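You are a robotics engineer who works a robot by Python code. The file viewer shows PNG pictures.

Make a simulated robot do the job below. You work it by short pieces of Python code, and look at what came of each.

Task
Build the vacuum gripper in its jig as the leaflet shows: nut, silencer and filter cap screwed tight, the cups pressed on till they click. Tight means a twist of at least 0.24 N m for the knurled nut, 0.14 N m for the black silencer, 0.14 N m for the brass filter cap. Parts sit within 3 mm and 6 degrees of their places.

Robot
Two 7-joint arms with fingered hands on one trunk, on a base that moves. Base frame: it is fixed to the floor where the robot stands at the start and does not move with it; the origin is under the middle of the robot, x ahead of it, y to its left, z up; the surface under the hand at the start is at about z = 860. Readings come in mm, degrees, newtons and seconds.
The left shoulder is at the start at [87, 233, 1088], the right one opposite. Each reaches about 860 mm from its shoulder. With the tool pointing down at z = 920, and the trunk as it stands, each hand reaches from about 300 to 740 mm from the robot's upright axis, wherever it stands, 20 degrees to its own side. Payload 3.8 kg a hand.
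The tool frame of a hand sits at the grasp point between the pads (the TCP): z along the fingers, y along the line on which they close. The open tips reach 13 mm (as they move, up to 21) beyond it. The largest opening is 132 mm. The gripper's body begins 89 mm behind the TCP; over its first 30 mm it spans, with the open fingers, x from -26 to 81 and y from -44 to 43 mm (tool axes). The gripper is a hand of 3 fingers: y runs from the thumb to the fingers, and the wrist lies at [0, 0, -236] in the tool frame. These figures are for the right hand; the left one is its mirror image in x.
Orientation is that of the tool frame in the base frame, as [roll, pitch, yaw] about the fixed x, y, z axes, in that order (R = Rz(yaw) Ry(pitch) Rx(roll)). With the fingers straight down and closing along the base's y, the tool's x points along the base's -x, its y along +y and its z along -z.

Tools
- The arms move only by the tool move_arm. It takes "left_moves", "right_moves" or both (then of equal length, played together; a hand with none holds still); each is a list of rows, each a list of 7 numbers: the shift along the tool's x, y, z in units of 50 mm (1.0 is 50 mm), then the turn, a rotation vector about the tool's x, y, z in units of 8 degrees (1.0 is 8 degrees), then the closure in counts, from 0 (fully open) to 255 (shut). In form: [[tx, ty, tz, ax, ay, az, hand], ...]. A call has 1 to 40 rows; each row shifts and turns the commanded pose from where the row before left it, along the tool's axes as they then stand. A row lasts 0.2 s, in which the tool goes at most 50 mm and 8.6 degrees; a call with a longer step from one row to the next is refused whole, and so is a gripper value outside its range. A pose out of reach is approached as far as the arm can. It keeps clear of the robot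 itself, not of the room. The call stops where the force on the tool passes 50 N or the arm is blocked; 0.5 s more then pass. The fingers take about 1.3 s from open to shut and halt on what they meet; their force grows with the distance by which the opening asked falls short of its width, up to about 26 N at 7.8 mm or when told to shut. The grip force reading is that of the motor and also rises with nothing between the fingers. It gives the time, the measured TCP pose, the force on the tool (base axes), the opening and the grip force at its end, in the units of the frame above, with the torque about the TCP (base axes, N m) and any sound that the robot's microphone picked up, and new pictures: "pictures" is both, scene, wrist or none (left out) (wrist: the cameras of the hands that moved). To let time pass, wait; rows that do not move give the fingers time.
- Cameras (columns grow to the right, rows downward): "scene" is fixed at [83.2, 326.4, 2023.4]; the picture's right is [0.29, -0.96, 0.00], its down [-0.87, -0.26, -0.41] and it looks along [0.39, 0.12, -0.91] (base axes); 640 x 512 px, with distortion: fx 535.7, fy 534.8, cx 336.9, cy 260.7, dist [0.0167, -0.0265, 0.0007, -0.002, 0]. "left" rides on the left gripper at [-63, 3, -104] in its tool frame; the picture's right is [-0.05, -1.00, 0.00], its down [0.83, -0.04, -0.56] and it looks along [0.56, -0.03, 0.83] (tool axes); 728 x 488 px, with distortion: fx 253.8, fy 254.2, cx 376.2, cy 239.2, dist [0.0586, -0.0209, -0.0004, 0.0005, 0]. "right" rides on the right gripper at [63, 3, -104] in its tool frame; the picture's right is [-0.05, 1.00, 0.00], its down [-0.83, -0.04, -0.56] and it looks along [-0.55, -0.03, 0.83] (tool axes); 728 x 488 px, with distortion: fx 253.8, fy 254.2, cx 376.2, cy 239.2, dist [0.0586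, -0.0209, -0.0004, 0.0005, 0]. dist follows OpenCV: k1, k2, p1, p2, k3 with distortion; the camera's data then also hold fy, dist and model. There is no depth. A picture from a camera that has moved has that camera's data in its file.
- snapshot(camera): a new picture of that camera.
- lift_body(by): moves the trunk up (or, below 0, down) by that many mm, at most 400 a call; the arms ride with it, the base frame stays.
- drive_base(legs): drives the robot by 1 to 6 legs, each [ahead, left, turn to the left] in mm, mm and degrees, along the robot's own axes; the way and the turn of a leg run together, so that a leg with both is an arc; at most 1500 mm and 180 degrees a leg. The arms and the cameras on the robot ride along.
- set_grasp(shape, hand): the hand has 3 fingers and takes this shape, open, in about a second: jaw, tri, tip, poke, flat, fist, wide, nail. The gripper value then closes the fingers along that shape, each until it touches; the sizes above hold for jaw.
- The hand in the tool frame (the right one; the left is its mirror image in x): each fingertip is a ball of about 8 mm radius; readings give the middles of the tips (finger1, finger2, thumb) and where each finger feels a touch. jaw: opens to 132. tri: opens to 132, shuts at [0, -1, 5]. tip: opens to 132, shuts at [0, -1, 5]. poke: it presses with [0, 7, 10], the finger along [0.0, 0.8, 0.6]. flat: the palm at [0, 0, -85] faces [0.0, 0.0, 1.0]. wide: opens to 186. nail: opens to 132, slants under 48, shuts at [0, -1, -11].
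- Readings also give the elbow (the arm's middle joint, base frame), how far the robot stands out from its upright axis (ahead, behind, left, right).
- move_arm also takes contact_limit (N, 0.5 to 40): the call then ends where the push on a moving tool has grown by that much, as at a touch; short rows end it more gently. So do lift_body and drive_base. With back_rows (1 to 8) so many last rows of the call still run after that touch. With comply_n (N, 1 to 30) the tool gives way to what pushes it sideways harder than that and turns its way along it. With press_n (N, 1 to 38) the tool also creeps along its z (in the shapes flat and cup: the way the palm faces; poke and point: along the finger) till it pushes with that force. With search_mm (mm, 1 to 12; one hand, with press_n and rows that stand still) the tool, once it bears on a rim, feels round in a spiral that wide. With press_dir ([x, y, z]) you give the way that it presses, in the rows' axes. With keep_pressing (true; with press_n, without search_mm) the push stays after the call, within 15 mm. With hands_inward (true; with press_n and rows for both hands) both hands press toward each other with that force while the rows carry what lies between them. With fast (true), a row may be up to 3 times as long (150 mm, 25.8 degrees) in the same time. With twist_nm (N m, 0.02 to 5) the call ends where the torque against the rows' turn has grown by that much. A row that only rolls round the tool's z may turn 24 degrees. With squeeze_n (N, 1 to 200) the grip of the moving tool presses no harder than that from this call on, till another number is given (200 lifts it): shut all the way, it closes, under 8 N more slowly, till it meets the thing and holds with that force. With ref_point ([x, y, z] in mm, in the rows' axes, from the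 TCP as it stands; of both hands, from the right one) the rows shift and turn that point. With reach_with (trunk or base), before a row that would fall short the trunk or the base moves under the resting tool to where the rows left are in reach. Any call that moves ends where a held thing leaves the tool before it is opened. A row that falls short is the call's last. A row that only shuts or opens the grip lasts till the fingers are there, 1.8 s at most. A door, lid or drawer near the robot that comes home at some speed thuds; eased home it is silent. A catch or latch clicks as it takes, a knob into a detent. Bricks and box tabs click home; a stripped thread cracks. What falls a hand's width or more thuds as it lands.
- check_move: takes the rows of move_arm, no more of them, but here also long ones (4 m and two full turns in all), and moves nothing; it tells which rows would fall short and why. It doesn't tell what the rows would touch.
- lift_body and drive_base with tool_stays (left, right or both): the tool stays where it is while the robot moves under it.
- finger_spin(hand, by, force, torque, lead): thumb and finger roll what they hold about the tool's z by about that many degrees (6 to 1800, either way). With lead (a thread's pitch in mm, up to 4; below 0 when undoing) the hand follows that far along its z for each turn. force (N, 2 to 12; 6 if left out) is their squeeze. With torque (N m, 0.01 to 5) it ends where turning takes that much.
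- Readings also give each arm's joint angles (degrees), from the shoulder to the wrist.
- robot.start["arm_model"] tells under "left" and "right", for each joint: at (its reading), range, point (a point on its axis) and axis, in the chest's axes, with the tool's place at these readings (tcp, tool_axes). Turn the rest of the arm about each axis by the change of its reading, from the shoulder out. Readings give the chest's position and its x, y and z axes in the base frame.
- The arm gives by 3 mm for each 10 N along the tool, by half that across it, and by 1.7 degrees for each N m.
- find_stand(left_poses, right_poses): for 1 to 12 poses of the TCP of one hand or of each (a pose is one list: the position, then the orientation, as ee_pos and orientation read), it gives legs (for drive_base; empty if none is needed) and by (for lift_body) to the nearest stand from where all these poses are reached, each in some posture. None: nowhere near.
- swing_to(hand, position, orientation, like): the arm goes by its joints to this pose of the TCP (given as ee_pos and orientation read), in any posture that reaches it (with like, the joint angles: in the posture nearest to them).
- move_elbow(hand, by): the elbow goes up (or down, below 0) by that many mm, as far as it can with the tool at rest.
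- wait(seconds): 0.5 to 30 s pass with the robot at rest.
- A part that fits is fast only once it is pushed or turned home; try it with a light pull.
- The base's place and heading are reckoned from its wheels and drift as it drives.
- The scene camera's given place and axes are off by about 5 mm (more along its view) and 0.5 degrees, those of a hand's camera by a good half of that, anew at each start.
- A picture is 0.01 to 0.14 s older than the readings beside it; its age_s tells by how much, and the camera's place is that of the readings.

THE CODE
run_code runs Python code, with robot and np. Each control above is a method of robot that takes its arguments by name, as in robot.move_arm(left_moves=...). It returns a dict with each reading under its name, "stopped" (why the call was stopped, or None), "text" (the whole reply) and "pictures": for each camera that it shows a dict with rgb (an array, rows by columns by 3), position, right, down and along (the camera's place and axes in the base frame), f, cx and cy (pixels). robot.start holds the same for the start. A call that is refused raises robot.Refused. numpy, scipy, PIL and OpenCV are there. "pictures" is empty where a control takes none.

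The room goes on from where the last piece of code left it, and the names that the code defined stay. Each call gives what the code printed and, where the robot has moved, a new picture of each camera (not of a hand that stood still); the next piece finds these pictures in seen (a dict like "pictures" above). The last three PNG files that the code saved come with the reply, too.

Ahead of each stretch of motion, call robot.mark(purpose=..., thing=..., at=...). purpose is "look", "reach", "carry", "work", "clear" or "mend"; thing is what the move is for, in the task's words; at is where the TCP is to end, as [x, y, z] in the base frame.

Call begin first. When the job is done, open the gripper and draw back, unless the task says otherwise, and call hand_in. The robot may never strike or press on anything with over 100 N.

Request:
begin()

```text
The code runs in /workdir/runs/start0.
clock: 0.0
left_ee_pos: [468.2, 335.2, 1112.5]
left_orientation: [-179.8, -0.1, -180.0]
left_ft_force: [0.5, -0.2, -0.6]
left_moment: [0.01, 0.0, -0.01]
left_gripper_width: 132.0
left_grip_force: 0.0
left_shape: jaw
left_fingertips: [[-11.7, 73.8, 5.3], [11.5, 74.2, 5.0], [0.4, -74.4, 4.4]]
left_joint angles: [134.8, 87.8, -73.1, 92.1, 113.4, -115.2, 130.1]
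left_elbow: [246.8, 482.0, 1210.7]
right_ee_pos: [439.1, -10.8, 987.5]
right_orientation: [180.0, 0.0, 180.0]
right_ft_force: [0.5, -0.6, 0.6]
right_moment: [0.0, 0.02, 0.0]
right_gripper_width: 131.6
right_grip_force: 0.1
right_shape: jaw
right_fingertips: [[12.3, 73.9, 5.4], [-12.2, 74.3, 5.5], [0.5, -74.5, 3.6]]
right_joint angles: [113.4, 37.9, -49.7, 101.1, 96.4, -113.7, -0.4]
right_elbow: [409.7, -281.4, 1101.9]
trunk travel left (down, up): [-375.0, 107.0]
robot x, y, heading: [0.2, 0.7, 0.3]
stands out: [555.0, 280.0, 553.0, 345.0]
chest position: [40.9, -0.7, 1073.3]
chest axes: [[0.8929, 0.0, -0.4503], [0.0, 1.0, 0.0], [0.4503, 0.0, 0.8929]]
at 0 s; pictures: scene, right, left
```

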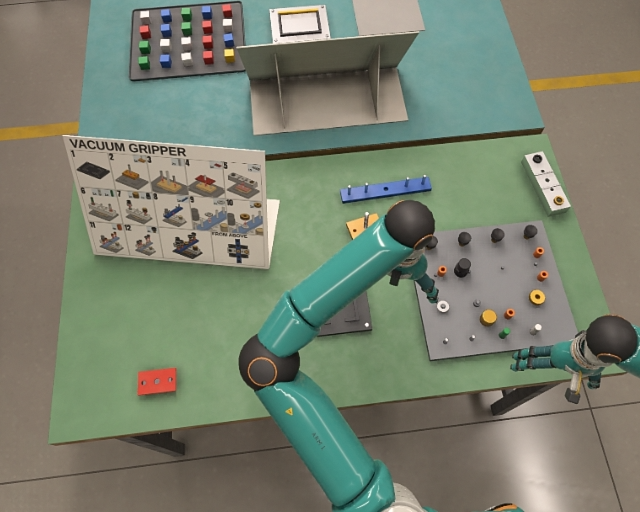

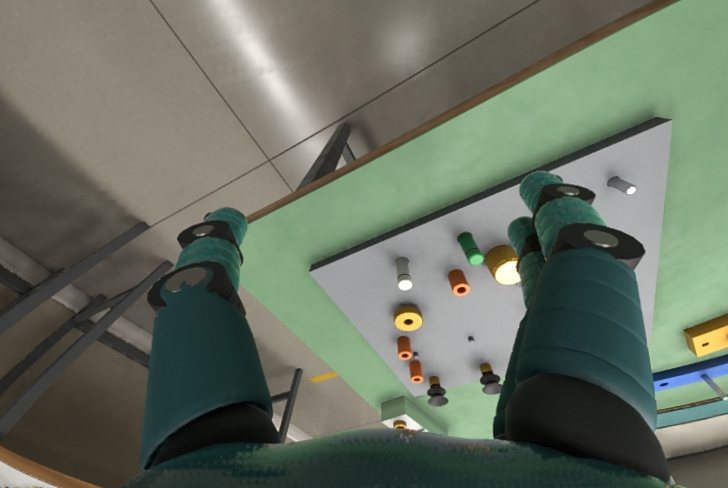

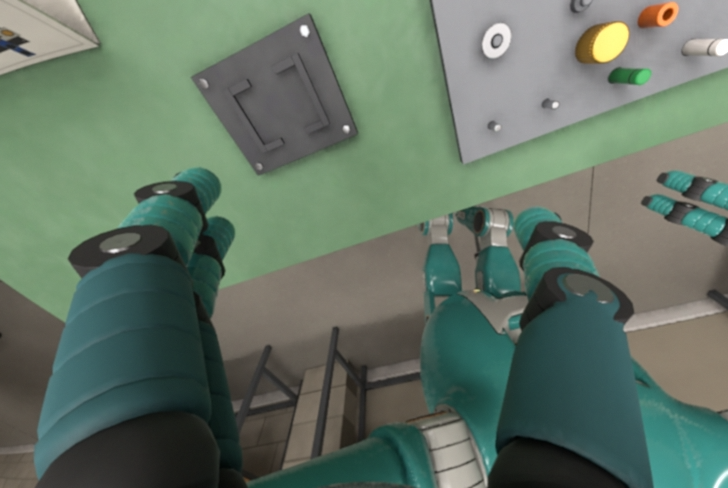

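```python
from PIL import Image
import os, json
print(os.getcwd(), os.listdir('.'))
print(robot.start.keys())
for k,v in robot.start['pictures'].items():
    print(k,{a:b for a,b in v.items() if a!='rgb'})
im=robot.start['pictures']['scene']['rgb']
def crop(im,box,s,name):
    I=Image.fromarray(im).crop(box)
    I=I.resize((int(I.width*s),int(I.height*s)),Image.LANCZOS); I.save(name)
crop(im,(55,125,290,280),6,'a.png')
crop(im,(320,140,600,370),5,'b.png')
print(robot.start['arm_model'])
```

```text
/workdir/runs/start0 ['now.json', '.link', '.new', '.mark', '.shown', 'printed.txt', 'pics']
dict_keys(['stopped', 'text', 'clock', 'left_ee_pos', 'left_orientation', 'left_ft_force', 'left_moment', 'left_gripper_width', 'left_grip_force', 'left_shape', 'left_fingertips', 'left_joint angles', 'left_elbow', 'right_ee_pos', 'right_orientation', 'right_ft_force', 'right_moment', 'right_gripper_width', 'right_grip_force', 'right_shape', 'right_fingertips', 'right_joint angles', 'right_elbow', 'trunk travel left (down, up)', 'robot x, y, heading', 'stands out', 'chest position', 'chest axes', 'pictures', 'arm_model'])
scene {'position': array([  83.2,  326.4, 2023.4]), 'right': array([ 0.288 , -0.9576,  0.    ]), 'down': array([-0.8733, -0.2627, -0.4104]), 'along': array([ 0.393 ,  0.1182, -0.9119]), 'f': 535.7, 'cx': 336.9, 'cy': 260.7, 'fy': 534.8, 'dist': array([ 0.0167, -0.0265,  0.0007, -0.002 ,  0.    ]), 'model': 'radial', 'age_s': 0.091}
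right {'position': array([ 375.1,   -7.4, 1092.1]), 'right': array([ 0.0518,  0.9986, -0.0011]), 'down': array([ 0.83  , -0.0425,  0.5563]), 'along': array([ 0.5554, -0.0297, -0.831 ]), 'f': 253.8, 'cx': 376.2, 'cy': 239.2, 'fy': 254.2, 'dist': array([ 0.0586, -0.0209, -0.0004,  0.0005,  0.    ]), 'model': 'radial', 'age_s': 0.099}
left {'position': array([ 530. ,  338.2, 1216.9]), 'right': array([ 0.051 , -0.9987,  0.0022]), 'down': array([-0.83  , -0.0412,  0.5562]), 'along': array([-0.5554, -0.0303, -0.831 ]), 'f': 253.8, 'cx': 376.2, 'cy': 239.2, 'fy': 254.2, 'dist': array([ 0.0586, -0.0209, -0.0004,  0.0005,  0.    ]), 'model': 'radial', 'age_s': 0.115}
{'left': {'at': [134.85, 87.79, -73.14, 92.09, 113.43, -115.17, 130.11], 'range': [[-66.0, 170.0], [-23.0, 147.0], [-147.0, 147.0], [2.0, 144.0], [-164.0, 164.0], [-115.0, 115.0], [-172.0, 172.0]], 'point': [[20.0, 173.9, 0.0], [34.5, 232.6, 33.2], [57.2, 313.1, 81.8], [123.3, 484.5, 216.3], [171.3, 453.0, 297.8], [257.6, 335.1, 437.8], [282.4, 335.0, 388.7]], 'axis': [[0.0, -0.9553, -0.2955], [-0.7052, -0.2095, 0.6773], [-0.2355, -0.8319, -0.5025], [0.8689, 0.0515, -0.4924], [-0.4266, 0.5826, -0.6919], [-0.576, -0.7647, -0.2888], [-0.4497, 0.0014, 0.8932]], 'slides': [False, False, False, False, False, False, False], 'tcp': [363.9, 334.8, 226.7], 'tool_axes': [[-0.8932, 0.0001, -0.4497], [0.0007, 1.0, -0.0012], [0.4497, -0.0014, -0.8932]]}, 'right': {'at': [113.42, 37.9, -49.69, 101.11, 96.44, -113.68, -0.4], 'range': [[-66.0, 170.0], [-23.0, 147.0], [-147.0, 147.0], [2.0, 144.0], [-164.0, 164.0], [-115.0, 115.0], [-172.0, 172.0]], 'point': [[20.0, -173.9, 0.0], [38.7, -234.5, 27.2], [121.7, -256.5, 71.7], [315.2, -281.7, 189.0], [323.4, -196.1, 239.4], [288.0, -10.7, 312.6], [312.8, -10.7, 263.5]], 'axis': [[0.0, -0.9553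, 0.2955], [0.3974, -0.2712, -0.8767], [0.8583, -0.228, 0.4597], [-0.513, -0.3981, 0.7605], [-0.1747, 0.9158, 0.3616], [0.8927, -0.0076, 0.4506], [0.4507, -0.0001, -0.8927]], 'slides': [False, False, False, False, False, False, False], 'tcp': [394.5, -10.8, 101.6], 'tool_axes': [[-0.8927, 0.0006, -0.4507], [0.0005, 1.0, 0.0002], [0.4507, -0.0001, -0.8927]]}}
at 0 s; pictures: a.png, b.png
```

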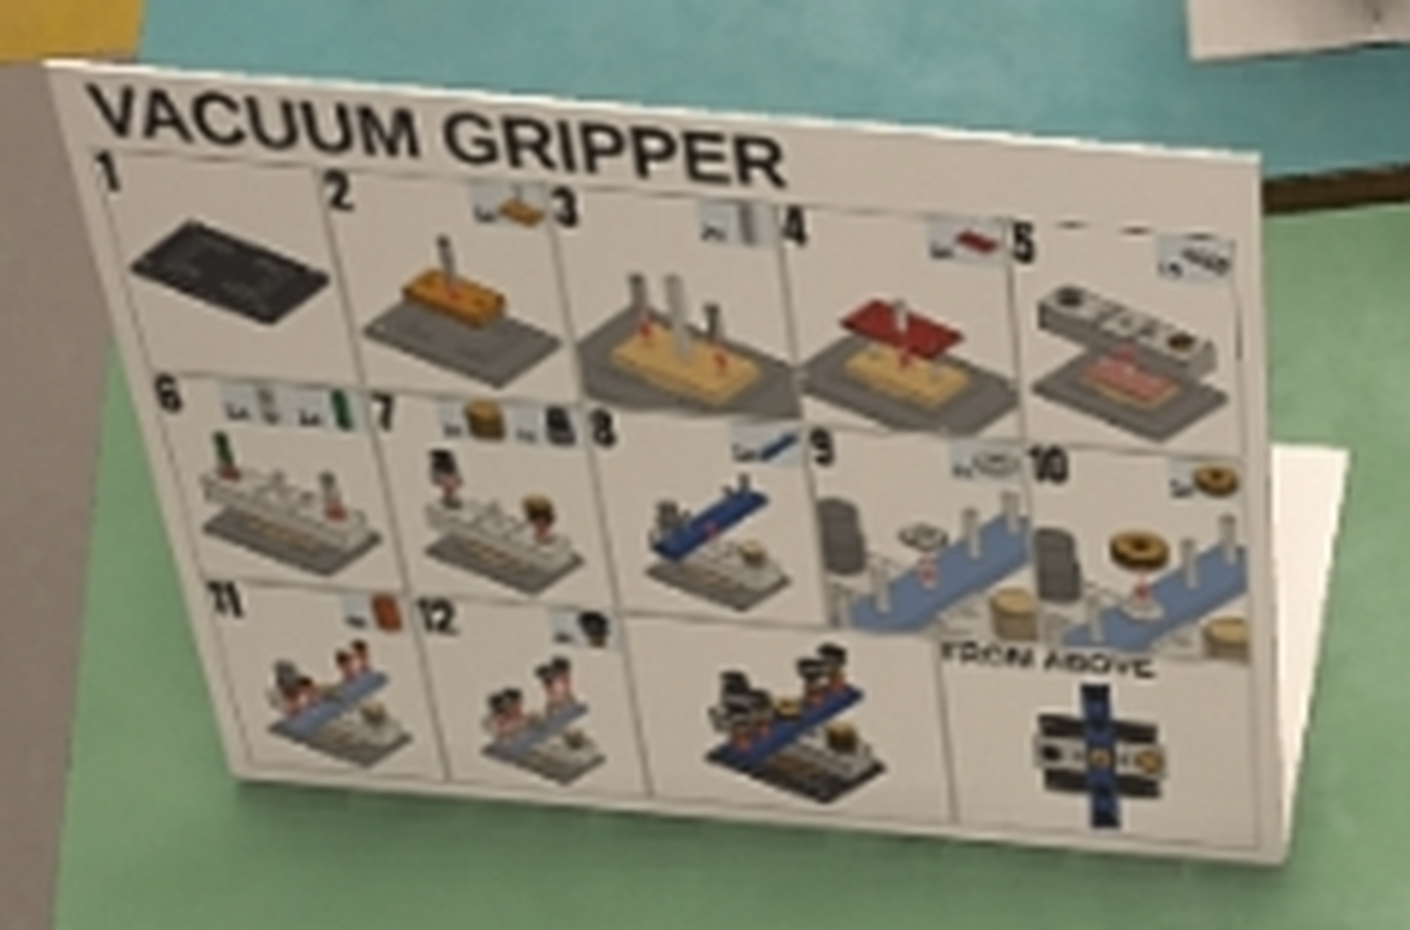

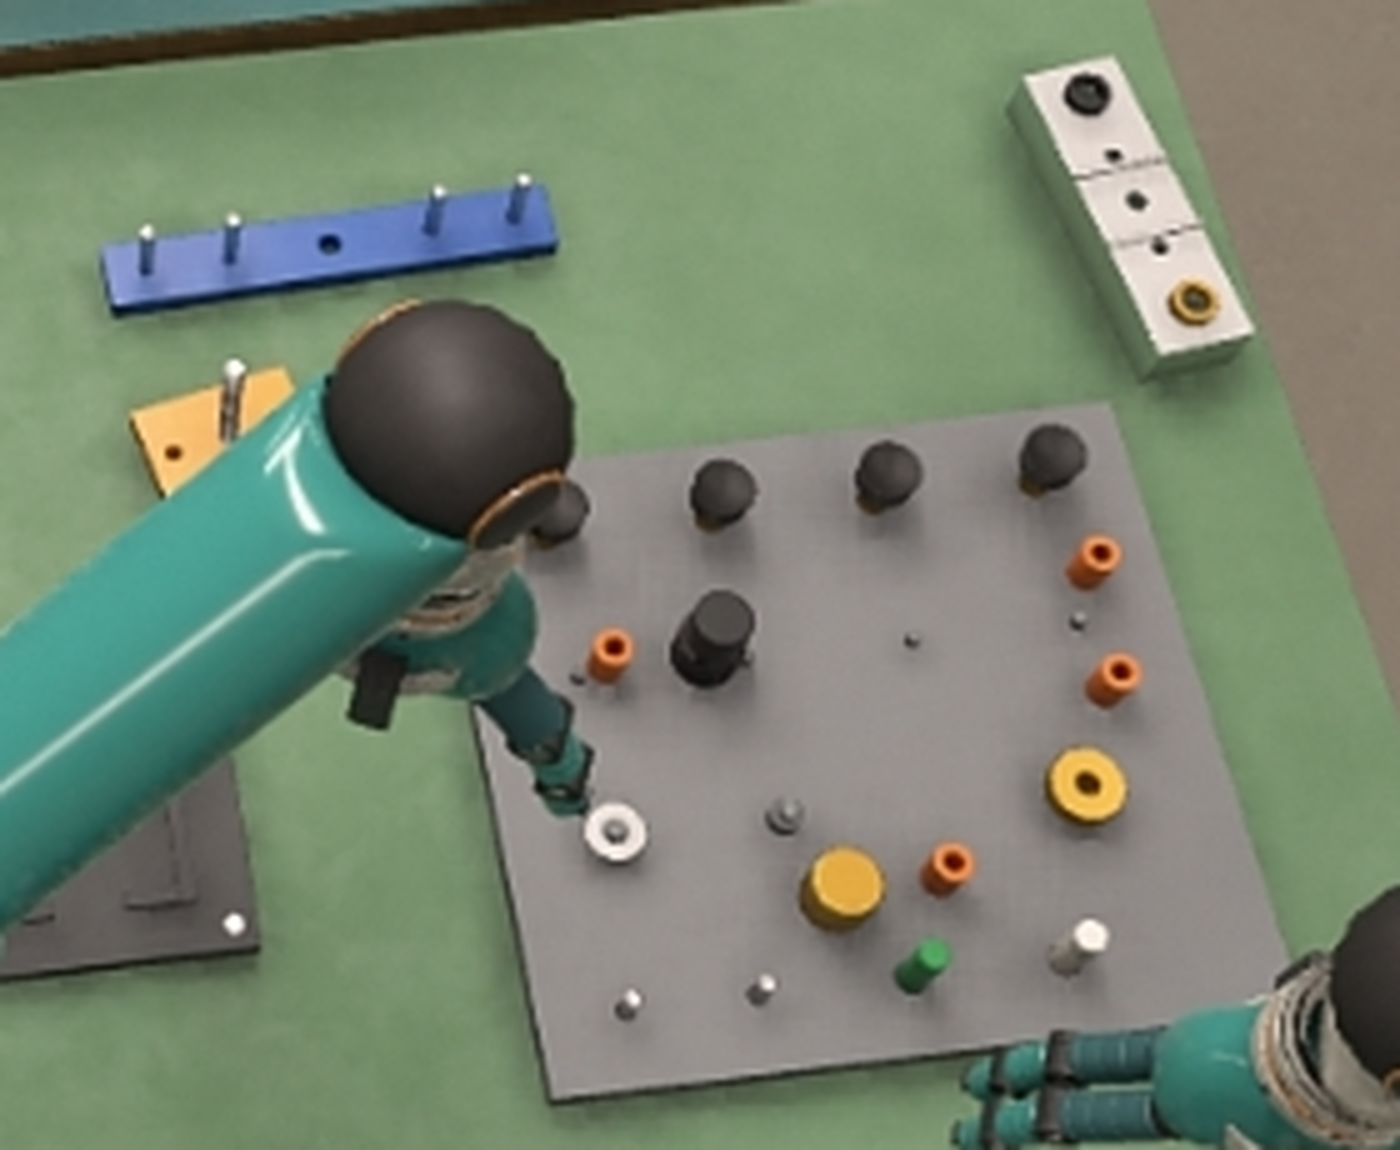

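```python
import cv2
from scipy.spatial.transform import Rotation as Rot
np.set_printoptions(precision=2,suppress=True,linewidth=150)
def Kof(c): return np.array([[c['f'],0,c['cx']],[0,c.get('fy',c['f']),c['cy']],[0,0,1.]])
def Rof(c):
    M=np.array([c['right'],c['down'],c['along']]).T
    u,s,vt=np.linalg.svd(M); return u@vt
def ray(c,uv):
    p=cv2.undistortPoints(np.array(uv,float).reshape(-1,1,2),Kof(c),np.array(c['dist'],float)).reshape(-1,2)
    d=np.c_[p,np.ones(len(p))]@Rof(c).T
    return d/np.linalg.norm(d,axis=1,keepdims=True)
def onz(c,uv,z):
    d=ray(c,uv); t=(z-c['position'][2])/d[:,2]
    return (c['position']+d*t[:,None]).squeeze()
def proj(c,P):
    P=np.array(P,float).reshape(-1,3)
    Q=(P-c['position'])@Rof(c)
    return cv2.projectPoints(Q,np.zeros(3),np.zeros(3),Kof(c),np.array(c['dist'],float))[0].reshape(-1,2).squeeze()
def avgsnap(cam,n=6):
    ims=[]
    for i in range(n):
        r=robot.snapshot(camera=cam); c=r['pictures'][cam]; ims.append(c['rgb'].astype(float))
    c=dict(c); c['rgb']=np.clip(np.mean(ims,0)+.5,0,255).astype(np.uint8); return c
S0=avgsnap('scene',8)
R0=robot.start['pictures']['right']; L0=robot.start['pictures']['left']
print(np.abs(S0['rgb'].astype(float)-im).mean())
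def ortho(c,x0,x1,y0,y1,z,s,name=None,grid=None):
    # top view: up = +x, left=+y
    xs=np.arange(x1,x0,-1/s); ys=np.arange(y1,y0,-1/s)
    X,Y=np.meshgrid(xs,ys,indexing='ij')
    uv=proj(c,np.c_[X.ravel(),Y.ravel(),np.full(X.size,z)]).reshape(X.shape+(2,)).astype(np.float32)
    o=cv2.remap(c['rgb'],uv[...,0],uv[...,1],cv2.INTER_CUBIC)
    if grid:
        for x in np.arange(np.ceil(x0/grid)*grid,x1,grid):
            v=int(round((x1-x)*s)); cv2.line(o,(0,v),(12,v),(255,255,0),1); cv2.putText(o,str(int(x)),(14,v+4),0,0.4,(255,255,0),1)
            for y in np.arange(np.ceil(y0/grid)*grid,y1,grid):
                u=int(round((y1-y)*s)); cv2.drawMarker(o,(u,v),(255,255,0),0,5,1)
        for y in np.arange(np.ceil(y0/grid)*grid,y1,grid):
            u=int(round((y1-y)*s)); cv2.line(o,(u,0),(u,12),(255,255,0),1); cv2.putText(o,str(int(y)),(u-12,24),0,0.4,(255,255,0),1)
    if name: Image.fromarray(o).save(name)
    return o
ortho(S0,150,1150,-200,1200,860,1.0,'a.png',grid=100)
# rectify leaflet
src=np.float32([[63,135.5],[264.5,151],[268.5,268],[94,254]])
W,H=1700,1150
M=cv2.getPerspectiveTransform(src,np.float32([[0,0],[W,0],[W,H],[0,H]]))
Image.fromarray(cv2.warpPerspective(S0['rgb'],M,(W,H),flags=cv2.INTER_LANCZOS4)).save('b.png')
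crop(S0['rgb'],(125,355,190,405),14,'c.png')
```

```text
0.6075205485026042
at 0 s; pictures: a.png, b.png, c.png
```

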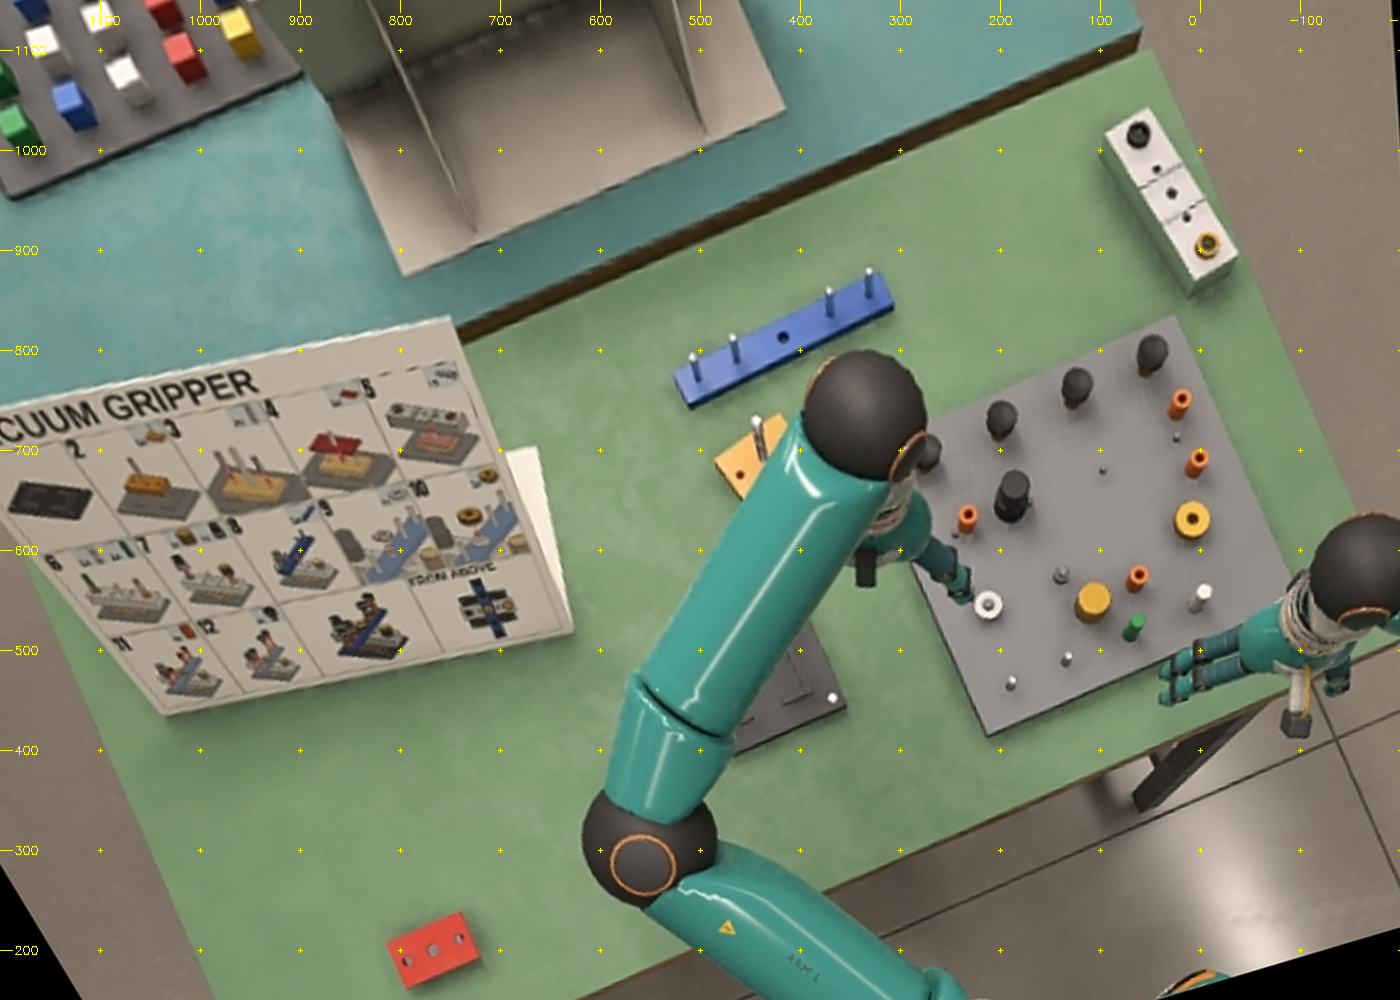

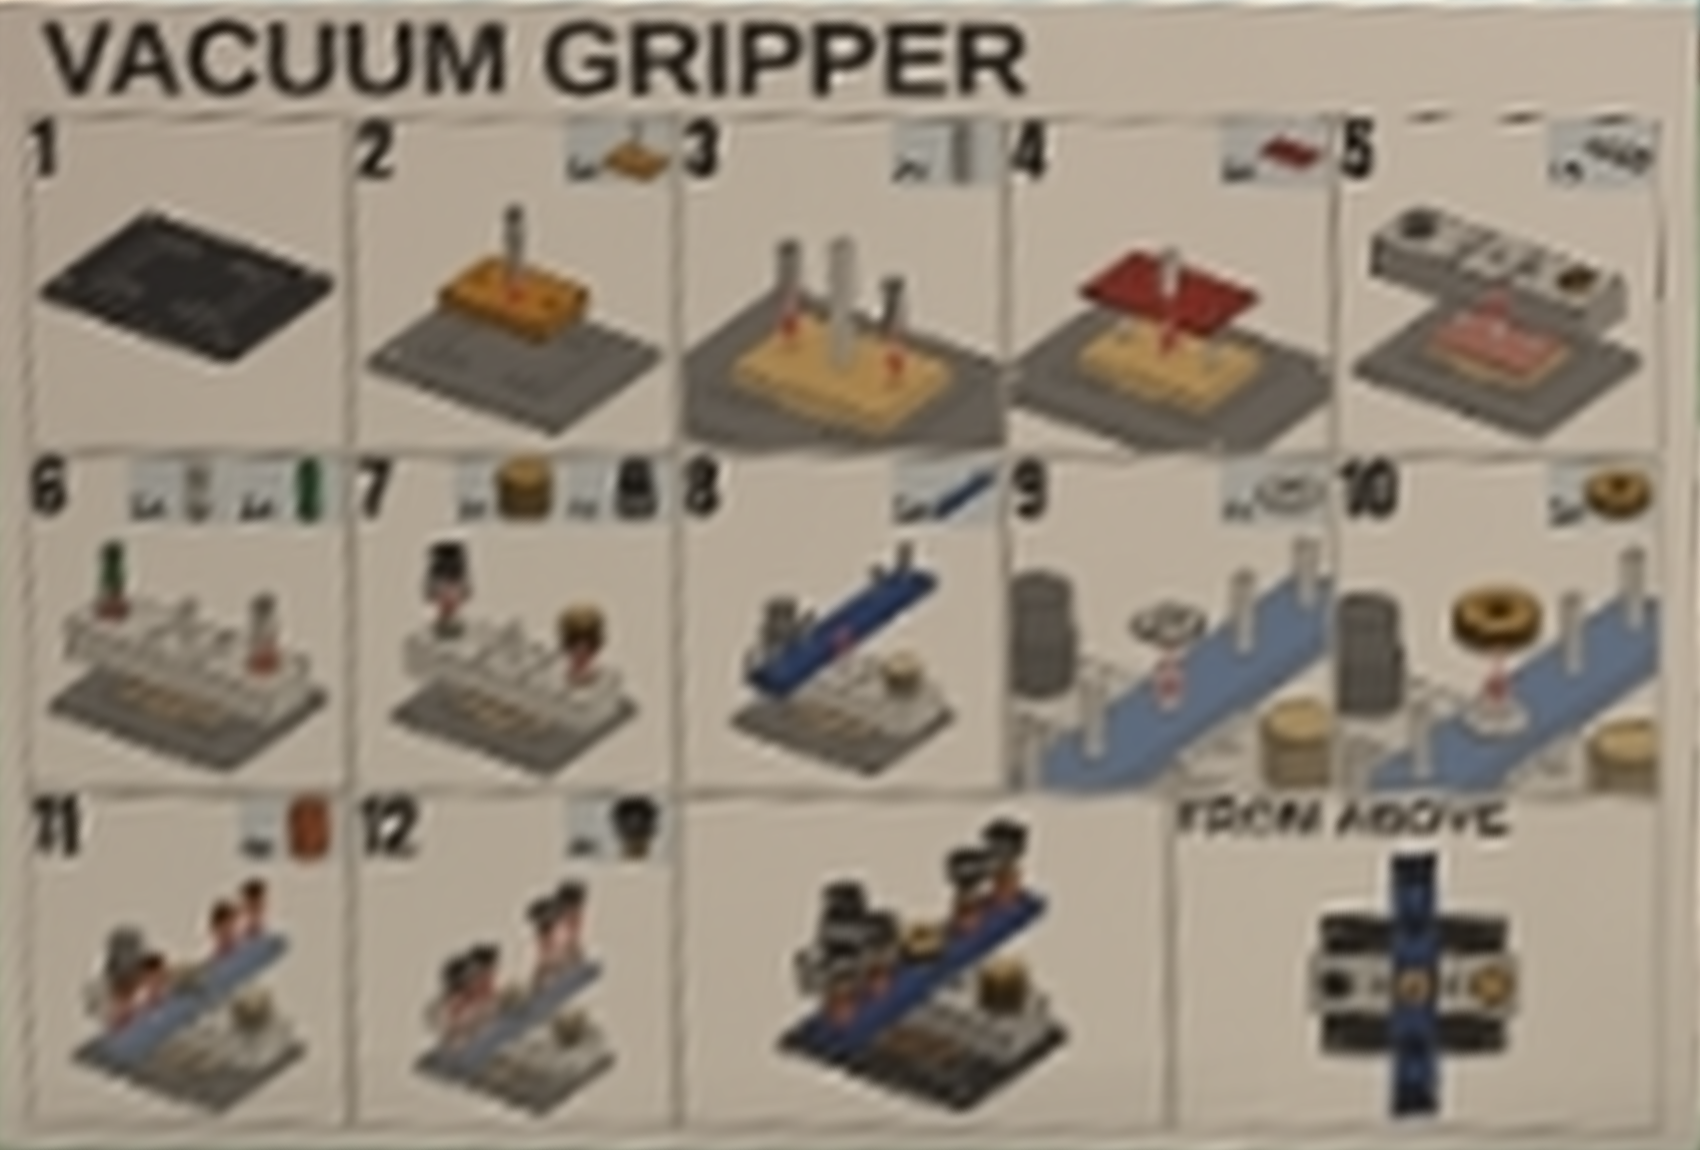

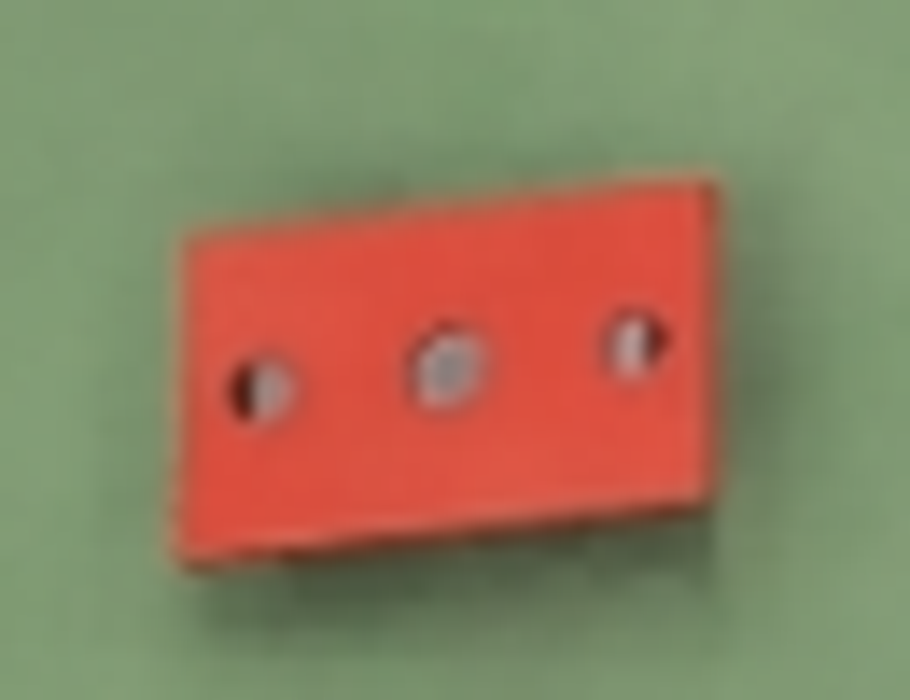

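```python
L0=avgsnap('left',6); R0=avgsnap('right',6)
ortho(L0,350,680,-50,620,866,2.2,'a.png',grid=50)
crop(R0['rgb'],(290,100,728,440),3.4,'b.png')
crop(L0['rgb'],(170,0,728,200),2.8,'c.png')
print(open('now.json').read()[:600])
```

```text
{"scene": "pics/001_scene", "right": "pics/001_right", "left": "pics/001_left"}
at 0 s; pictures: a.png, b.png, c.png
```

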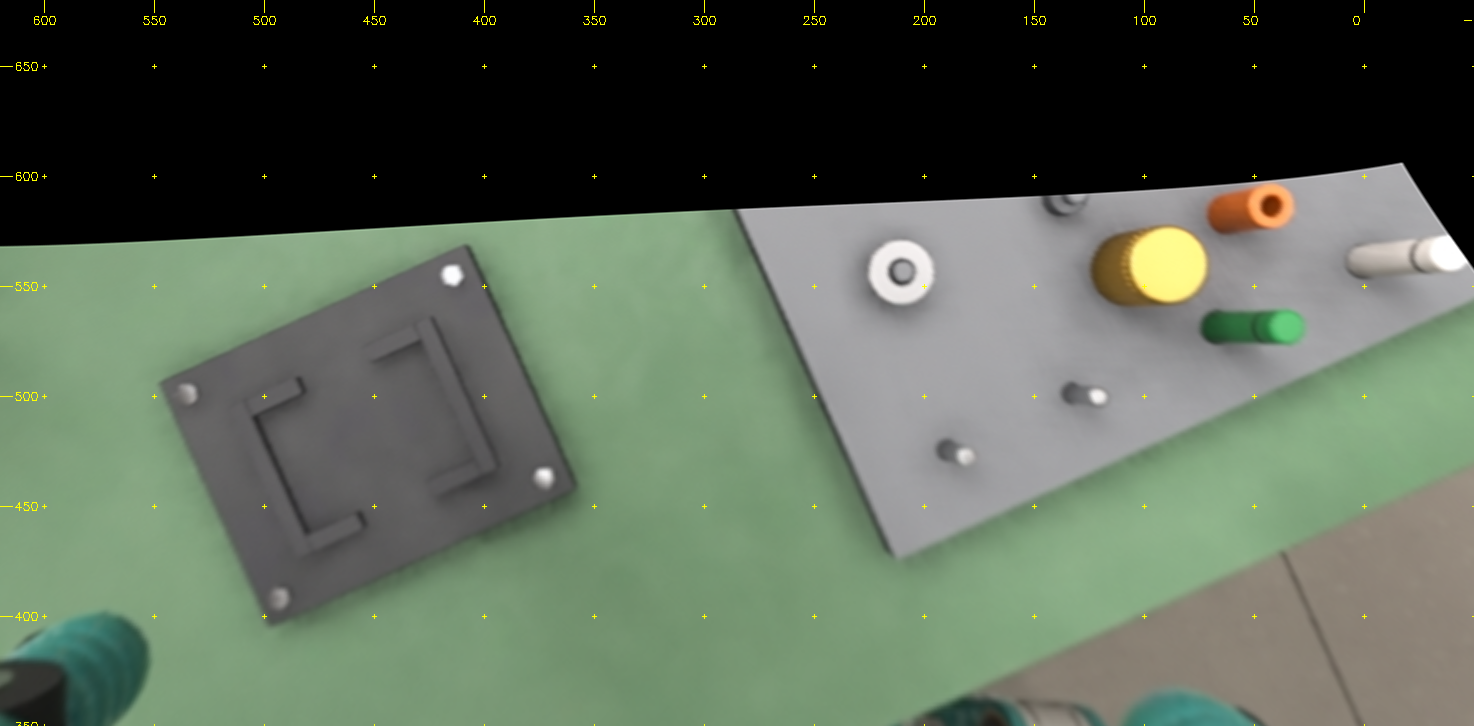

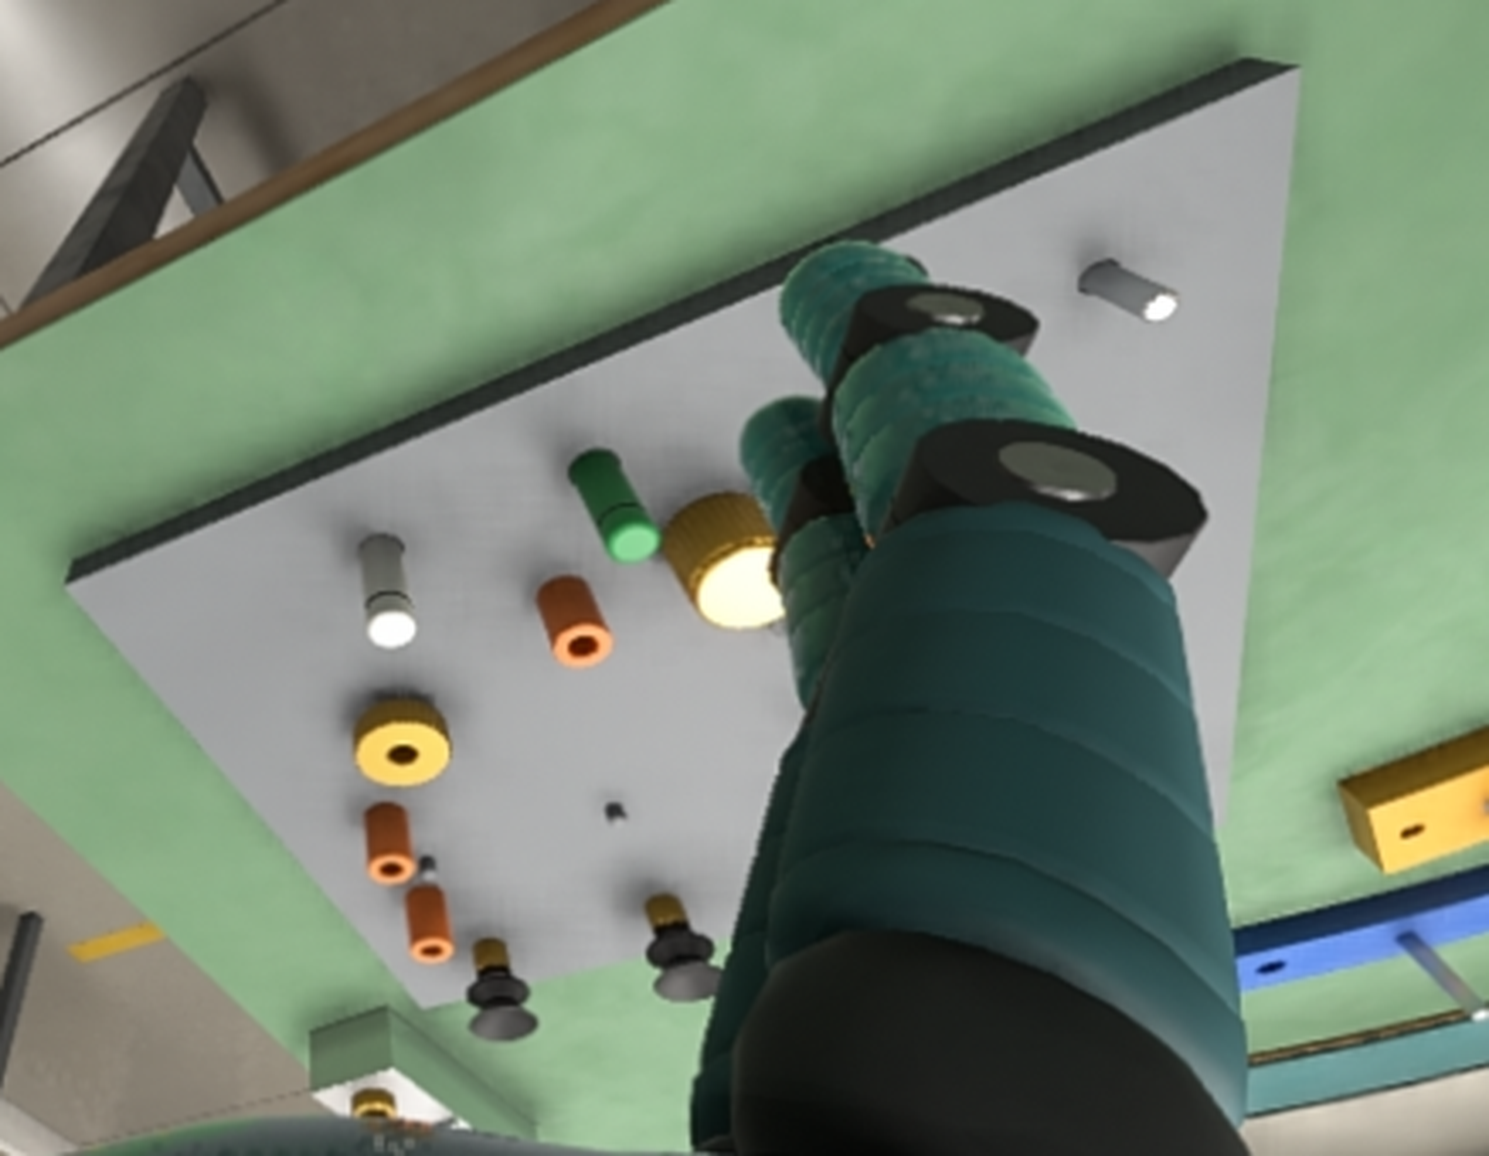

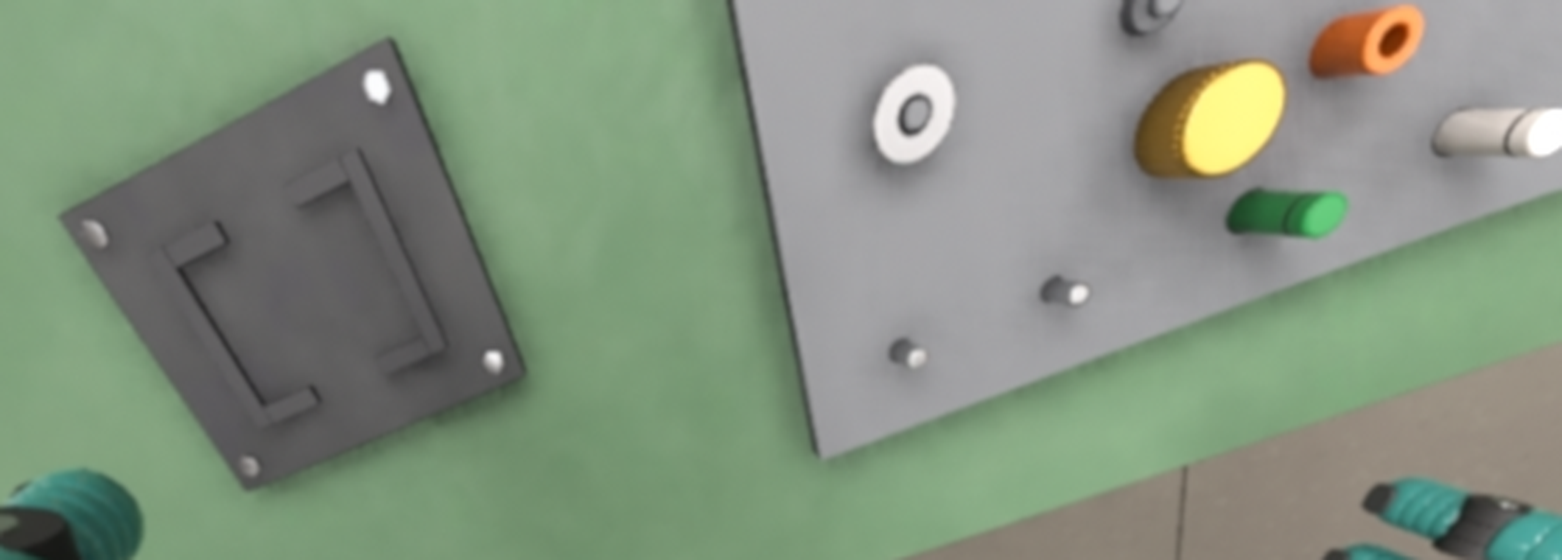

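```python
def tri(*obs):
    A=np.zeros((3,3));b=np.zeros(3); L=[]
    for c,uv in obs:
        d=ray(c,[uv])[0]; P=np.eye(3)-np.outer(d,d); A+=P; b+=P@c['position']; L.append((P,c['position']))
    X=np.linalg.solve(A,b)
    return X,np.array([np.linalg.norm(P@(X-o)) for P,o in L])
def px(box,s,u,v): return (box[0]+(u+.5)/s-.5, box[1]+(v+.5)/s-.5)
r=lambda u,v:(R0,px((290,100),3.4,u,v)); l=lambda u,v:(L0,px((170,0),2.8,u,v)); s=lambda u,v:(S0,px((320,140),5,u,v))
pts={'pin1top':(r(1160,305),l(916,357),s(629,999)),
'green':(r(633,541),l(1323,215),s(932,955)),
'white':(r(391,628),l(1543,133),s(1091,935)),
'sleeve':(r(582,646),l(1394,40),s(954,862)),
'traycorner':(r(1298,67),l(821,457),s(552,1099)),
'nut':(r(403,754),s(1087,783)),
'plate hole':(r(1412,831),),
'barhole':(r(1271,967),s(329,243)),
'cup4':(r(503,1022),s(1053,455)),
'cup3':(r(688,984),s(888,473)),
'cap':(l(1233,119),s(846,882)),
'washer':(l(915,114),s(616,831)),
'jigscrew':(l(493,360),s(234,923)),
'bodycorner':(r(311,1089),s(1253,334)),
}
for k,o in pts.items():
    if len(o)>1:
        print(k,*tri(*o), tri(*o[:2]) if len(o)>2 else '')
print(robot.start['text'])
```

```text
pin1top [469.82 192.94 887.7 ] [4.2  6.95 8.95] (array([474.37, 194.04, 890.81]), array([3.01, 3.01]))
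green [522.78  73.25 905.86] [ 3.44  8.88 10.65] (array([528.54,  74.68, 907.59]), array([3.61, 3.61]))
white [552.07   9.08 905.48] [ 3.38  8.73 10.88] (array([558.48,  10.18, 906.26]), array([3.04, 3.04]))
sleeve [572.44  69.31 895.49] [ 3.04  9.26 10.96] (array([578.92,  70.86, 896.35]), array([3.45, 3.45]))
traycorner [421.57 214.56 868.01] [4.81 6.01 8.25] (array([426.06, 215.77, 871.56]), array([2.73, 2.73]))
nut [612.52  17.86 903.55] [2.21 2.21] 
barhole [806.91 414.55 875.83] [3.37 3.37] 
cup4 [765.03  59.37 915.83] [2.05 2.05] 
cup3 [735.97 129.69 914.68] [3.99 3.99] 
cap [551.98 105.32 879.67] [8.45 8.45] 
washer [555.36 206.5  844.83] [4.83 4.83] 
jigscrew [458.71 371.86 843.08] [3.38 3.38] 
bodycorner [867.68 -25.25 899.11] [0.24 0.24] 
clock: 0.0
left_ee_pos: [468.2, 335.2, 1112.5]
left_orientation: [-179.8, -0.1, -180.0]
left_ft_force: [0.5, -0.2, -0.6]
left_moment: [0.01, 0.0, -0.01]
left_gripper_width: 132.0
left_grip_force: 0.0
left_shape: jaw
left_fingertips: [[-11.7, 73.8, 5.3], [11.5, 74.2, 5.0], [0.4, -74.4, 4.4]]
left_joint angles: [134.8, 87.8, -73.1, 92.1, 113.4, -115.2, 130.1]
left_elbow: [246.8, 482.0, 1210.7]
right_ee_pos: [439.1, -10.8, 987.5]
right_orientation: [180.0, 0.0, 180.0]
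right_ft_force: [0.5, -0.6, 0.6]
right_moment: [0.0, 0.02, 0.0]
right_gripper_width: 131.6
right_grip_force: 0.1
right_shape: jaw
right_fingertips: [[12.3, 73.9, 5.4], [-12.2, 74.3, 5.5], [0.5, -74.5, 3.6]]
right_joint angles: [113.4, 37.9, -49.7, 101.1, 96.4, -113.7, -0.4]
right_elbow: [409.7, -281.4, 1101.9]
trunk travel left (down, up): [-375.0, 107.0]
robot x, y, heading: [0.2, 0.7, 0.3]
stands out: [555.0, 280.0, 553.0, 345.0]
chest position: [40.9, -0.7, 1073.3]
chest axes: [[0.8929, 0.0, -0.4503], [0.0, 1.0, 0.0], [0.4503, 0.0, 0.8929]]
at 0 s; pictures: none, as the robot has not moved
```

```python
crop(L0['rgb'],(330,160,728,488),3.4,'a.png')
print(onz(L0,[(440,213),(490,207),(440,235),(490,235)],0))
print(onz(L0,[(222,288),(400,230),(590,167),(725,128)],860))
def down(yaw): return [180,0,yaw]
H=24
for name,L,Rr in [
 ('all R',None,[[483,453,900]+down(180+H),[935,25,885]+down(180+H+90),[474,193,890]+down(180+H),[770,60,900]+down(180+H)]),
 ('bar L',[[483,453,900]+down(180+H),[815,415,875]+down(180+H+90),[205,765,880]+down(180+H+90)],None),
 ('bar R',None,[[483,453,900]+down(180+H),[815,415,875]+down(180+H+90)]),
 ('all',[[483,453,900]+down(180+H),[815,415,875]+down(180+H-90),[205,765,880]+down(180+H-90)],[[483,453,900]+down(180+H),[935,25,885]+down(180+H),[474,193,890]+down(180+H),[770,60,900]+down(180+H)]),
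 ]:
    kw={}
    if L: kw['left_poses']=L
    if Rr: kw['right_poses']=Rr
    try: print(name,robot.find_stand(**kw))
    except Exception as e: print(name,'ERR',e)
```

```text
[[ -97.27  -40.11    0.  ]
 [ -50.27 -294.14    0.  ]
 [-236.69  -67.07    0.  ]
 [-223.09 -346.8     0.  ]]
[[ 165.81  611.78  860.  ]
 [ 311.65  286.89  860.  ]
 [ 426.13   35.44  860.  ]
 [ 483.56 -110.54  860.  ]]
all R {'stopped': None, 'text': 'legs: [[225.0, 0.0, 0.0], [0.0, 0.0, 60.0]]\nby: -100.0', 'legs': [[225.0, 0.0, 0.0], [0.0, 0.0, 60.0]], 'by': -100.0, 'pictures': {}}
bar L {'stopped': None, 'text': 'legs: [[225.0, 75.0, 0.0]]\nby: 0.0', 'legs': [[225.0, 75.0, 0.0]], 'by': 0.0, 'pictures': {}}
bar R {'stopped': None, 'text': 'legs: [[150.0, 225.0, 0.0], [0.0, 0.0, 60.0]]\nby: 0.0', 'legs': [[150.0, 225.0, 0.0], [0.0, 0.0, 60.0]], 'by': 0.0, 'pictures': {}}
all {'stopped': None, 'text': 'legs: None\nby: None', 'legs': None, 'by': None, 'pictures': {}}
at 0 s; pictures: scene, a.png
```

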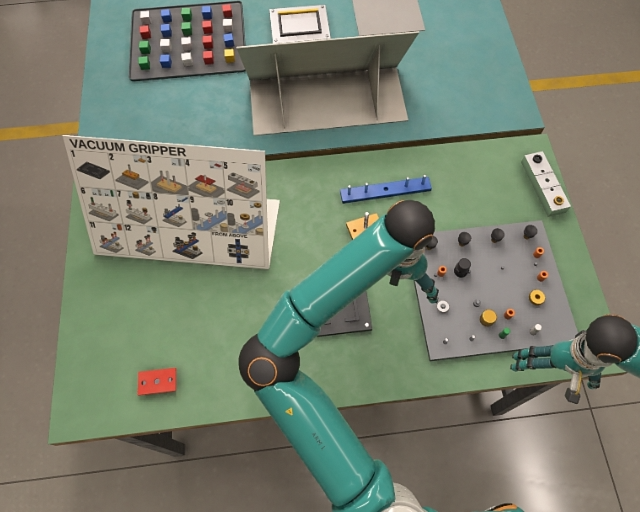

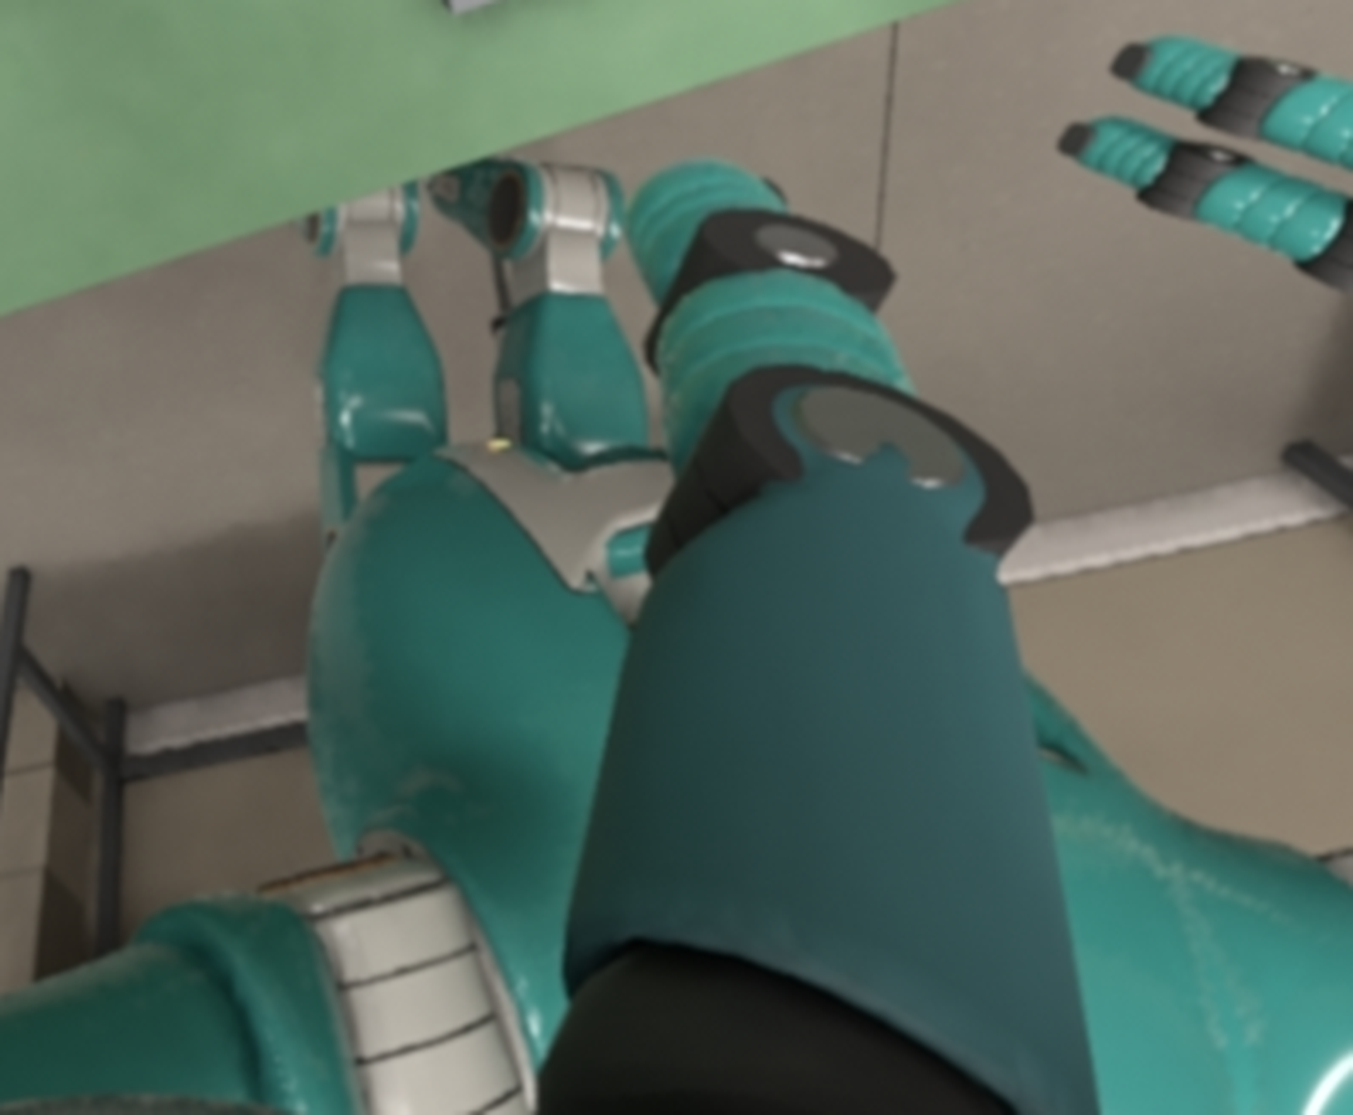

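```python
from scipy.optimize import least_squares
AM=robot.start['arm_model']
def fk(h,q):
    m=AM[h]; R=np.eye(3); t=np.zeros(3); pts=[]
    for i in range(7):
        a=np.array(m['axis'][i]); a=a/np.linalg.norm(a); p=np.array(m['point'][i])
        pts.append(R@p+t)
        Ri=Rot.from_rotvec(a*np.radians(q[i]-m['at'][i])).as_matrix()
        t=t+R@(p-Ri@p); R=R@Ri
    return R@np.array(m['tcp'])+t, R@np.array(m['tool_axes']).T, pts
st=robot.start
CP=np.array(st['chest position']); CA=np.array(st['chest axes']).T
for h in ['left','right']:
    p,R,pts=fk(h,AM[h]['at']); print(CP+CA@p, CA@R, CP+CA@pts[3], CP+CA@pts[5])
print(np.array(st['chest axes']))
```

```text
[ 467.91  334.1  1111.86] [[-1.  0. -0.]
 [ 0.  1. -0.]
 [ 0. -0. -1.]] [ 248.39  483.8  1210.91] [ 468.05  334.4  1348.21]
[438.9  -11.5  986.38] [[-1.  0.  0.]
 [ 0.  1. -0.]
 [-0. -0. -1.]] [ 407.45 -282.4  1100.12] [ 438.82  -11.4  1222.73]
[[ 0.89  0.   -0.45]
 [ 0.    1.    0.  ]
 [ 0.45  0.    0.89]]
at 0 s; pictures: none, as the robot has not moved
```

```python
def Rdown(yaw): return Rot.from_euler('xyz',[180,0,yaw],degrees=True).as_matrix()
def ik(h,p,R,q0=None,CP=CP,CA=CA,mg=2):
    pc=CA.T@(np.array(p,float)-CP); Rc=CA.T@R
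    rg=np.array(AM[h]['range']); lo=rg[:,0]+mg; hi=rg[:,1]-mg
    q0=np.clip(AM[h]['at'] if q0 is None else q0,lo+.01,hi-.01)
    def f(q):
        a,B,_=fk(h,q); return np.r_[a-pc,200*Rot.from_matrix(B@Rc.T).as_rotvec(),0.002*(q-q0)]
    s=least_squares(f,q0,bounds=(lo,hi),max_nfev=60)
    return s.x,np.linalg.norm(s.fun[:6])
for z in (885,960,1020):
    print('z',z,'  y:',list(range(-600,401,100)))
    for x in range(300,801,50):
        row=[]
        for y in range(-600,401,100):
            e=min(ik('right',[x,y,z],Rdown(180),q0)[1] for q0 in (None,))
            row.append('%4d'%e)
        print(x,' '.join(row))
```

```text
z 885   y: [-600, -500, -400, -300, -200, -100, 0, 100, 200, 300, 400]
300    0    0    0    0   21    0    0    0    0    0   42
350    0    0    0    0    0    0    0    0    0    0   49
400    0    0    0    0    0    0    0    0    0    0   58
450    0    0    0    0    0    0    0    0    0   15   71
500    0    0    0    0    0    0    0    0    0   34   87
550    0    0    0    0    0    0    0    0    8   54  106
600    4    0    0    0    0    0    0    0   32   76  127
650   31    0    0    0    0    0    0   20   57  100  149
700   58   29    8    0    0    3   21   49   83  125  173
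750   87   59   39   28   26   34   52   77  111  151  199
800  116   89   70   60   59   66   83  107  140  179  226
z 960   y: [-600, -500, -400, -300, -200, -100, 0, 100, 200, 300, 400]
300    0    0    0    0    5    0    0    0    0    0   41
350    0    0    0    0    0    0    0    0    0    0   49
400    0    0    0    0    0    0    0    0    0    3   60
450    0    0    0    0    0    0    0    0    0   20   74
500    0    0    0    0    0    0    0    0    0   39   91
550    0    0    0    0    0    0    0    0   13   59  110
600   10    0    0    0    0    0    0    0   37   81  130
650   37    6    0    0    0    0    0   26   62  104  152
700   64   35   14    2    0    9   27   54   88  128  175
750   92   64   44   33   32   40   57   82  115  154  200
800  120   94   75   65   64   71   87  111  143  181  227
z 1020   y: [-600, -500, -400, -300, -200, -100, 0, 100, 200, 300, 400]
300    0    0    0    0    0    0    0    0    0    0   45
350    0    0    0    0    0    0    0    0    0    0   54
400    0    0    0    0    0    0    0    0    0   11   66
450    0    0    0    0    0    0    0    0    0   28   81
500    0    0    0    0    0    0    0    0    0   47   98
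550    0    0    0    0    0    0    0    0   21   67  116
600   19    0    0    0    0    0    0    7   45   88  136
650   45   14    0    0    0    0    6   34   69  110  157
700   72   43   22   11    9   17   35   61   95  134  180
750   99   72   53   42   40   48   65   89  121  160  205
800  127  101   83   73   72   79   94  118  149  186  231
at 0 s; pictures: none, as the robot has not moved
```

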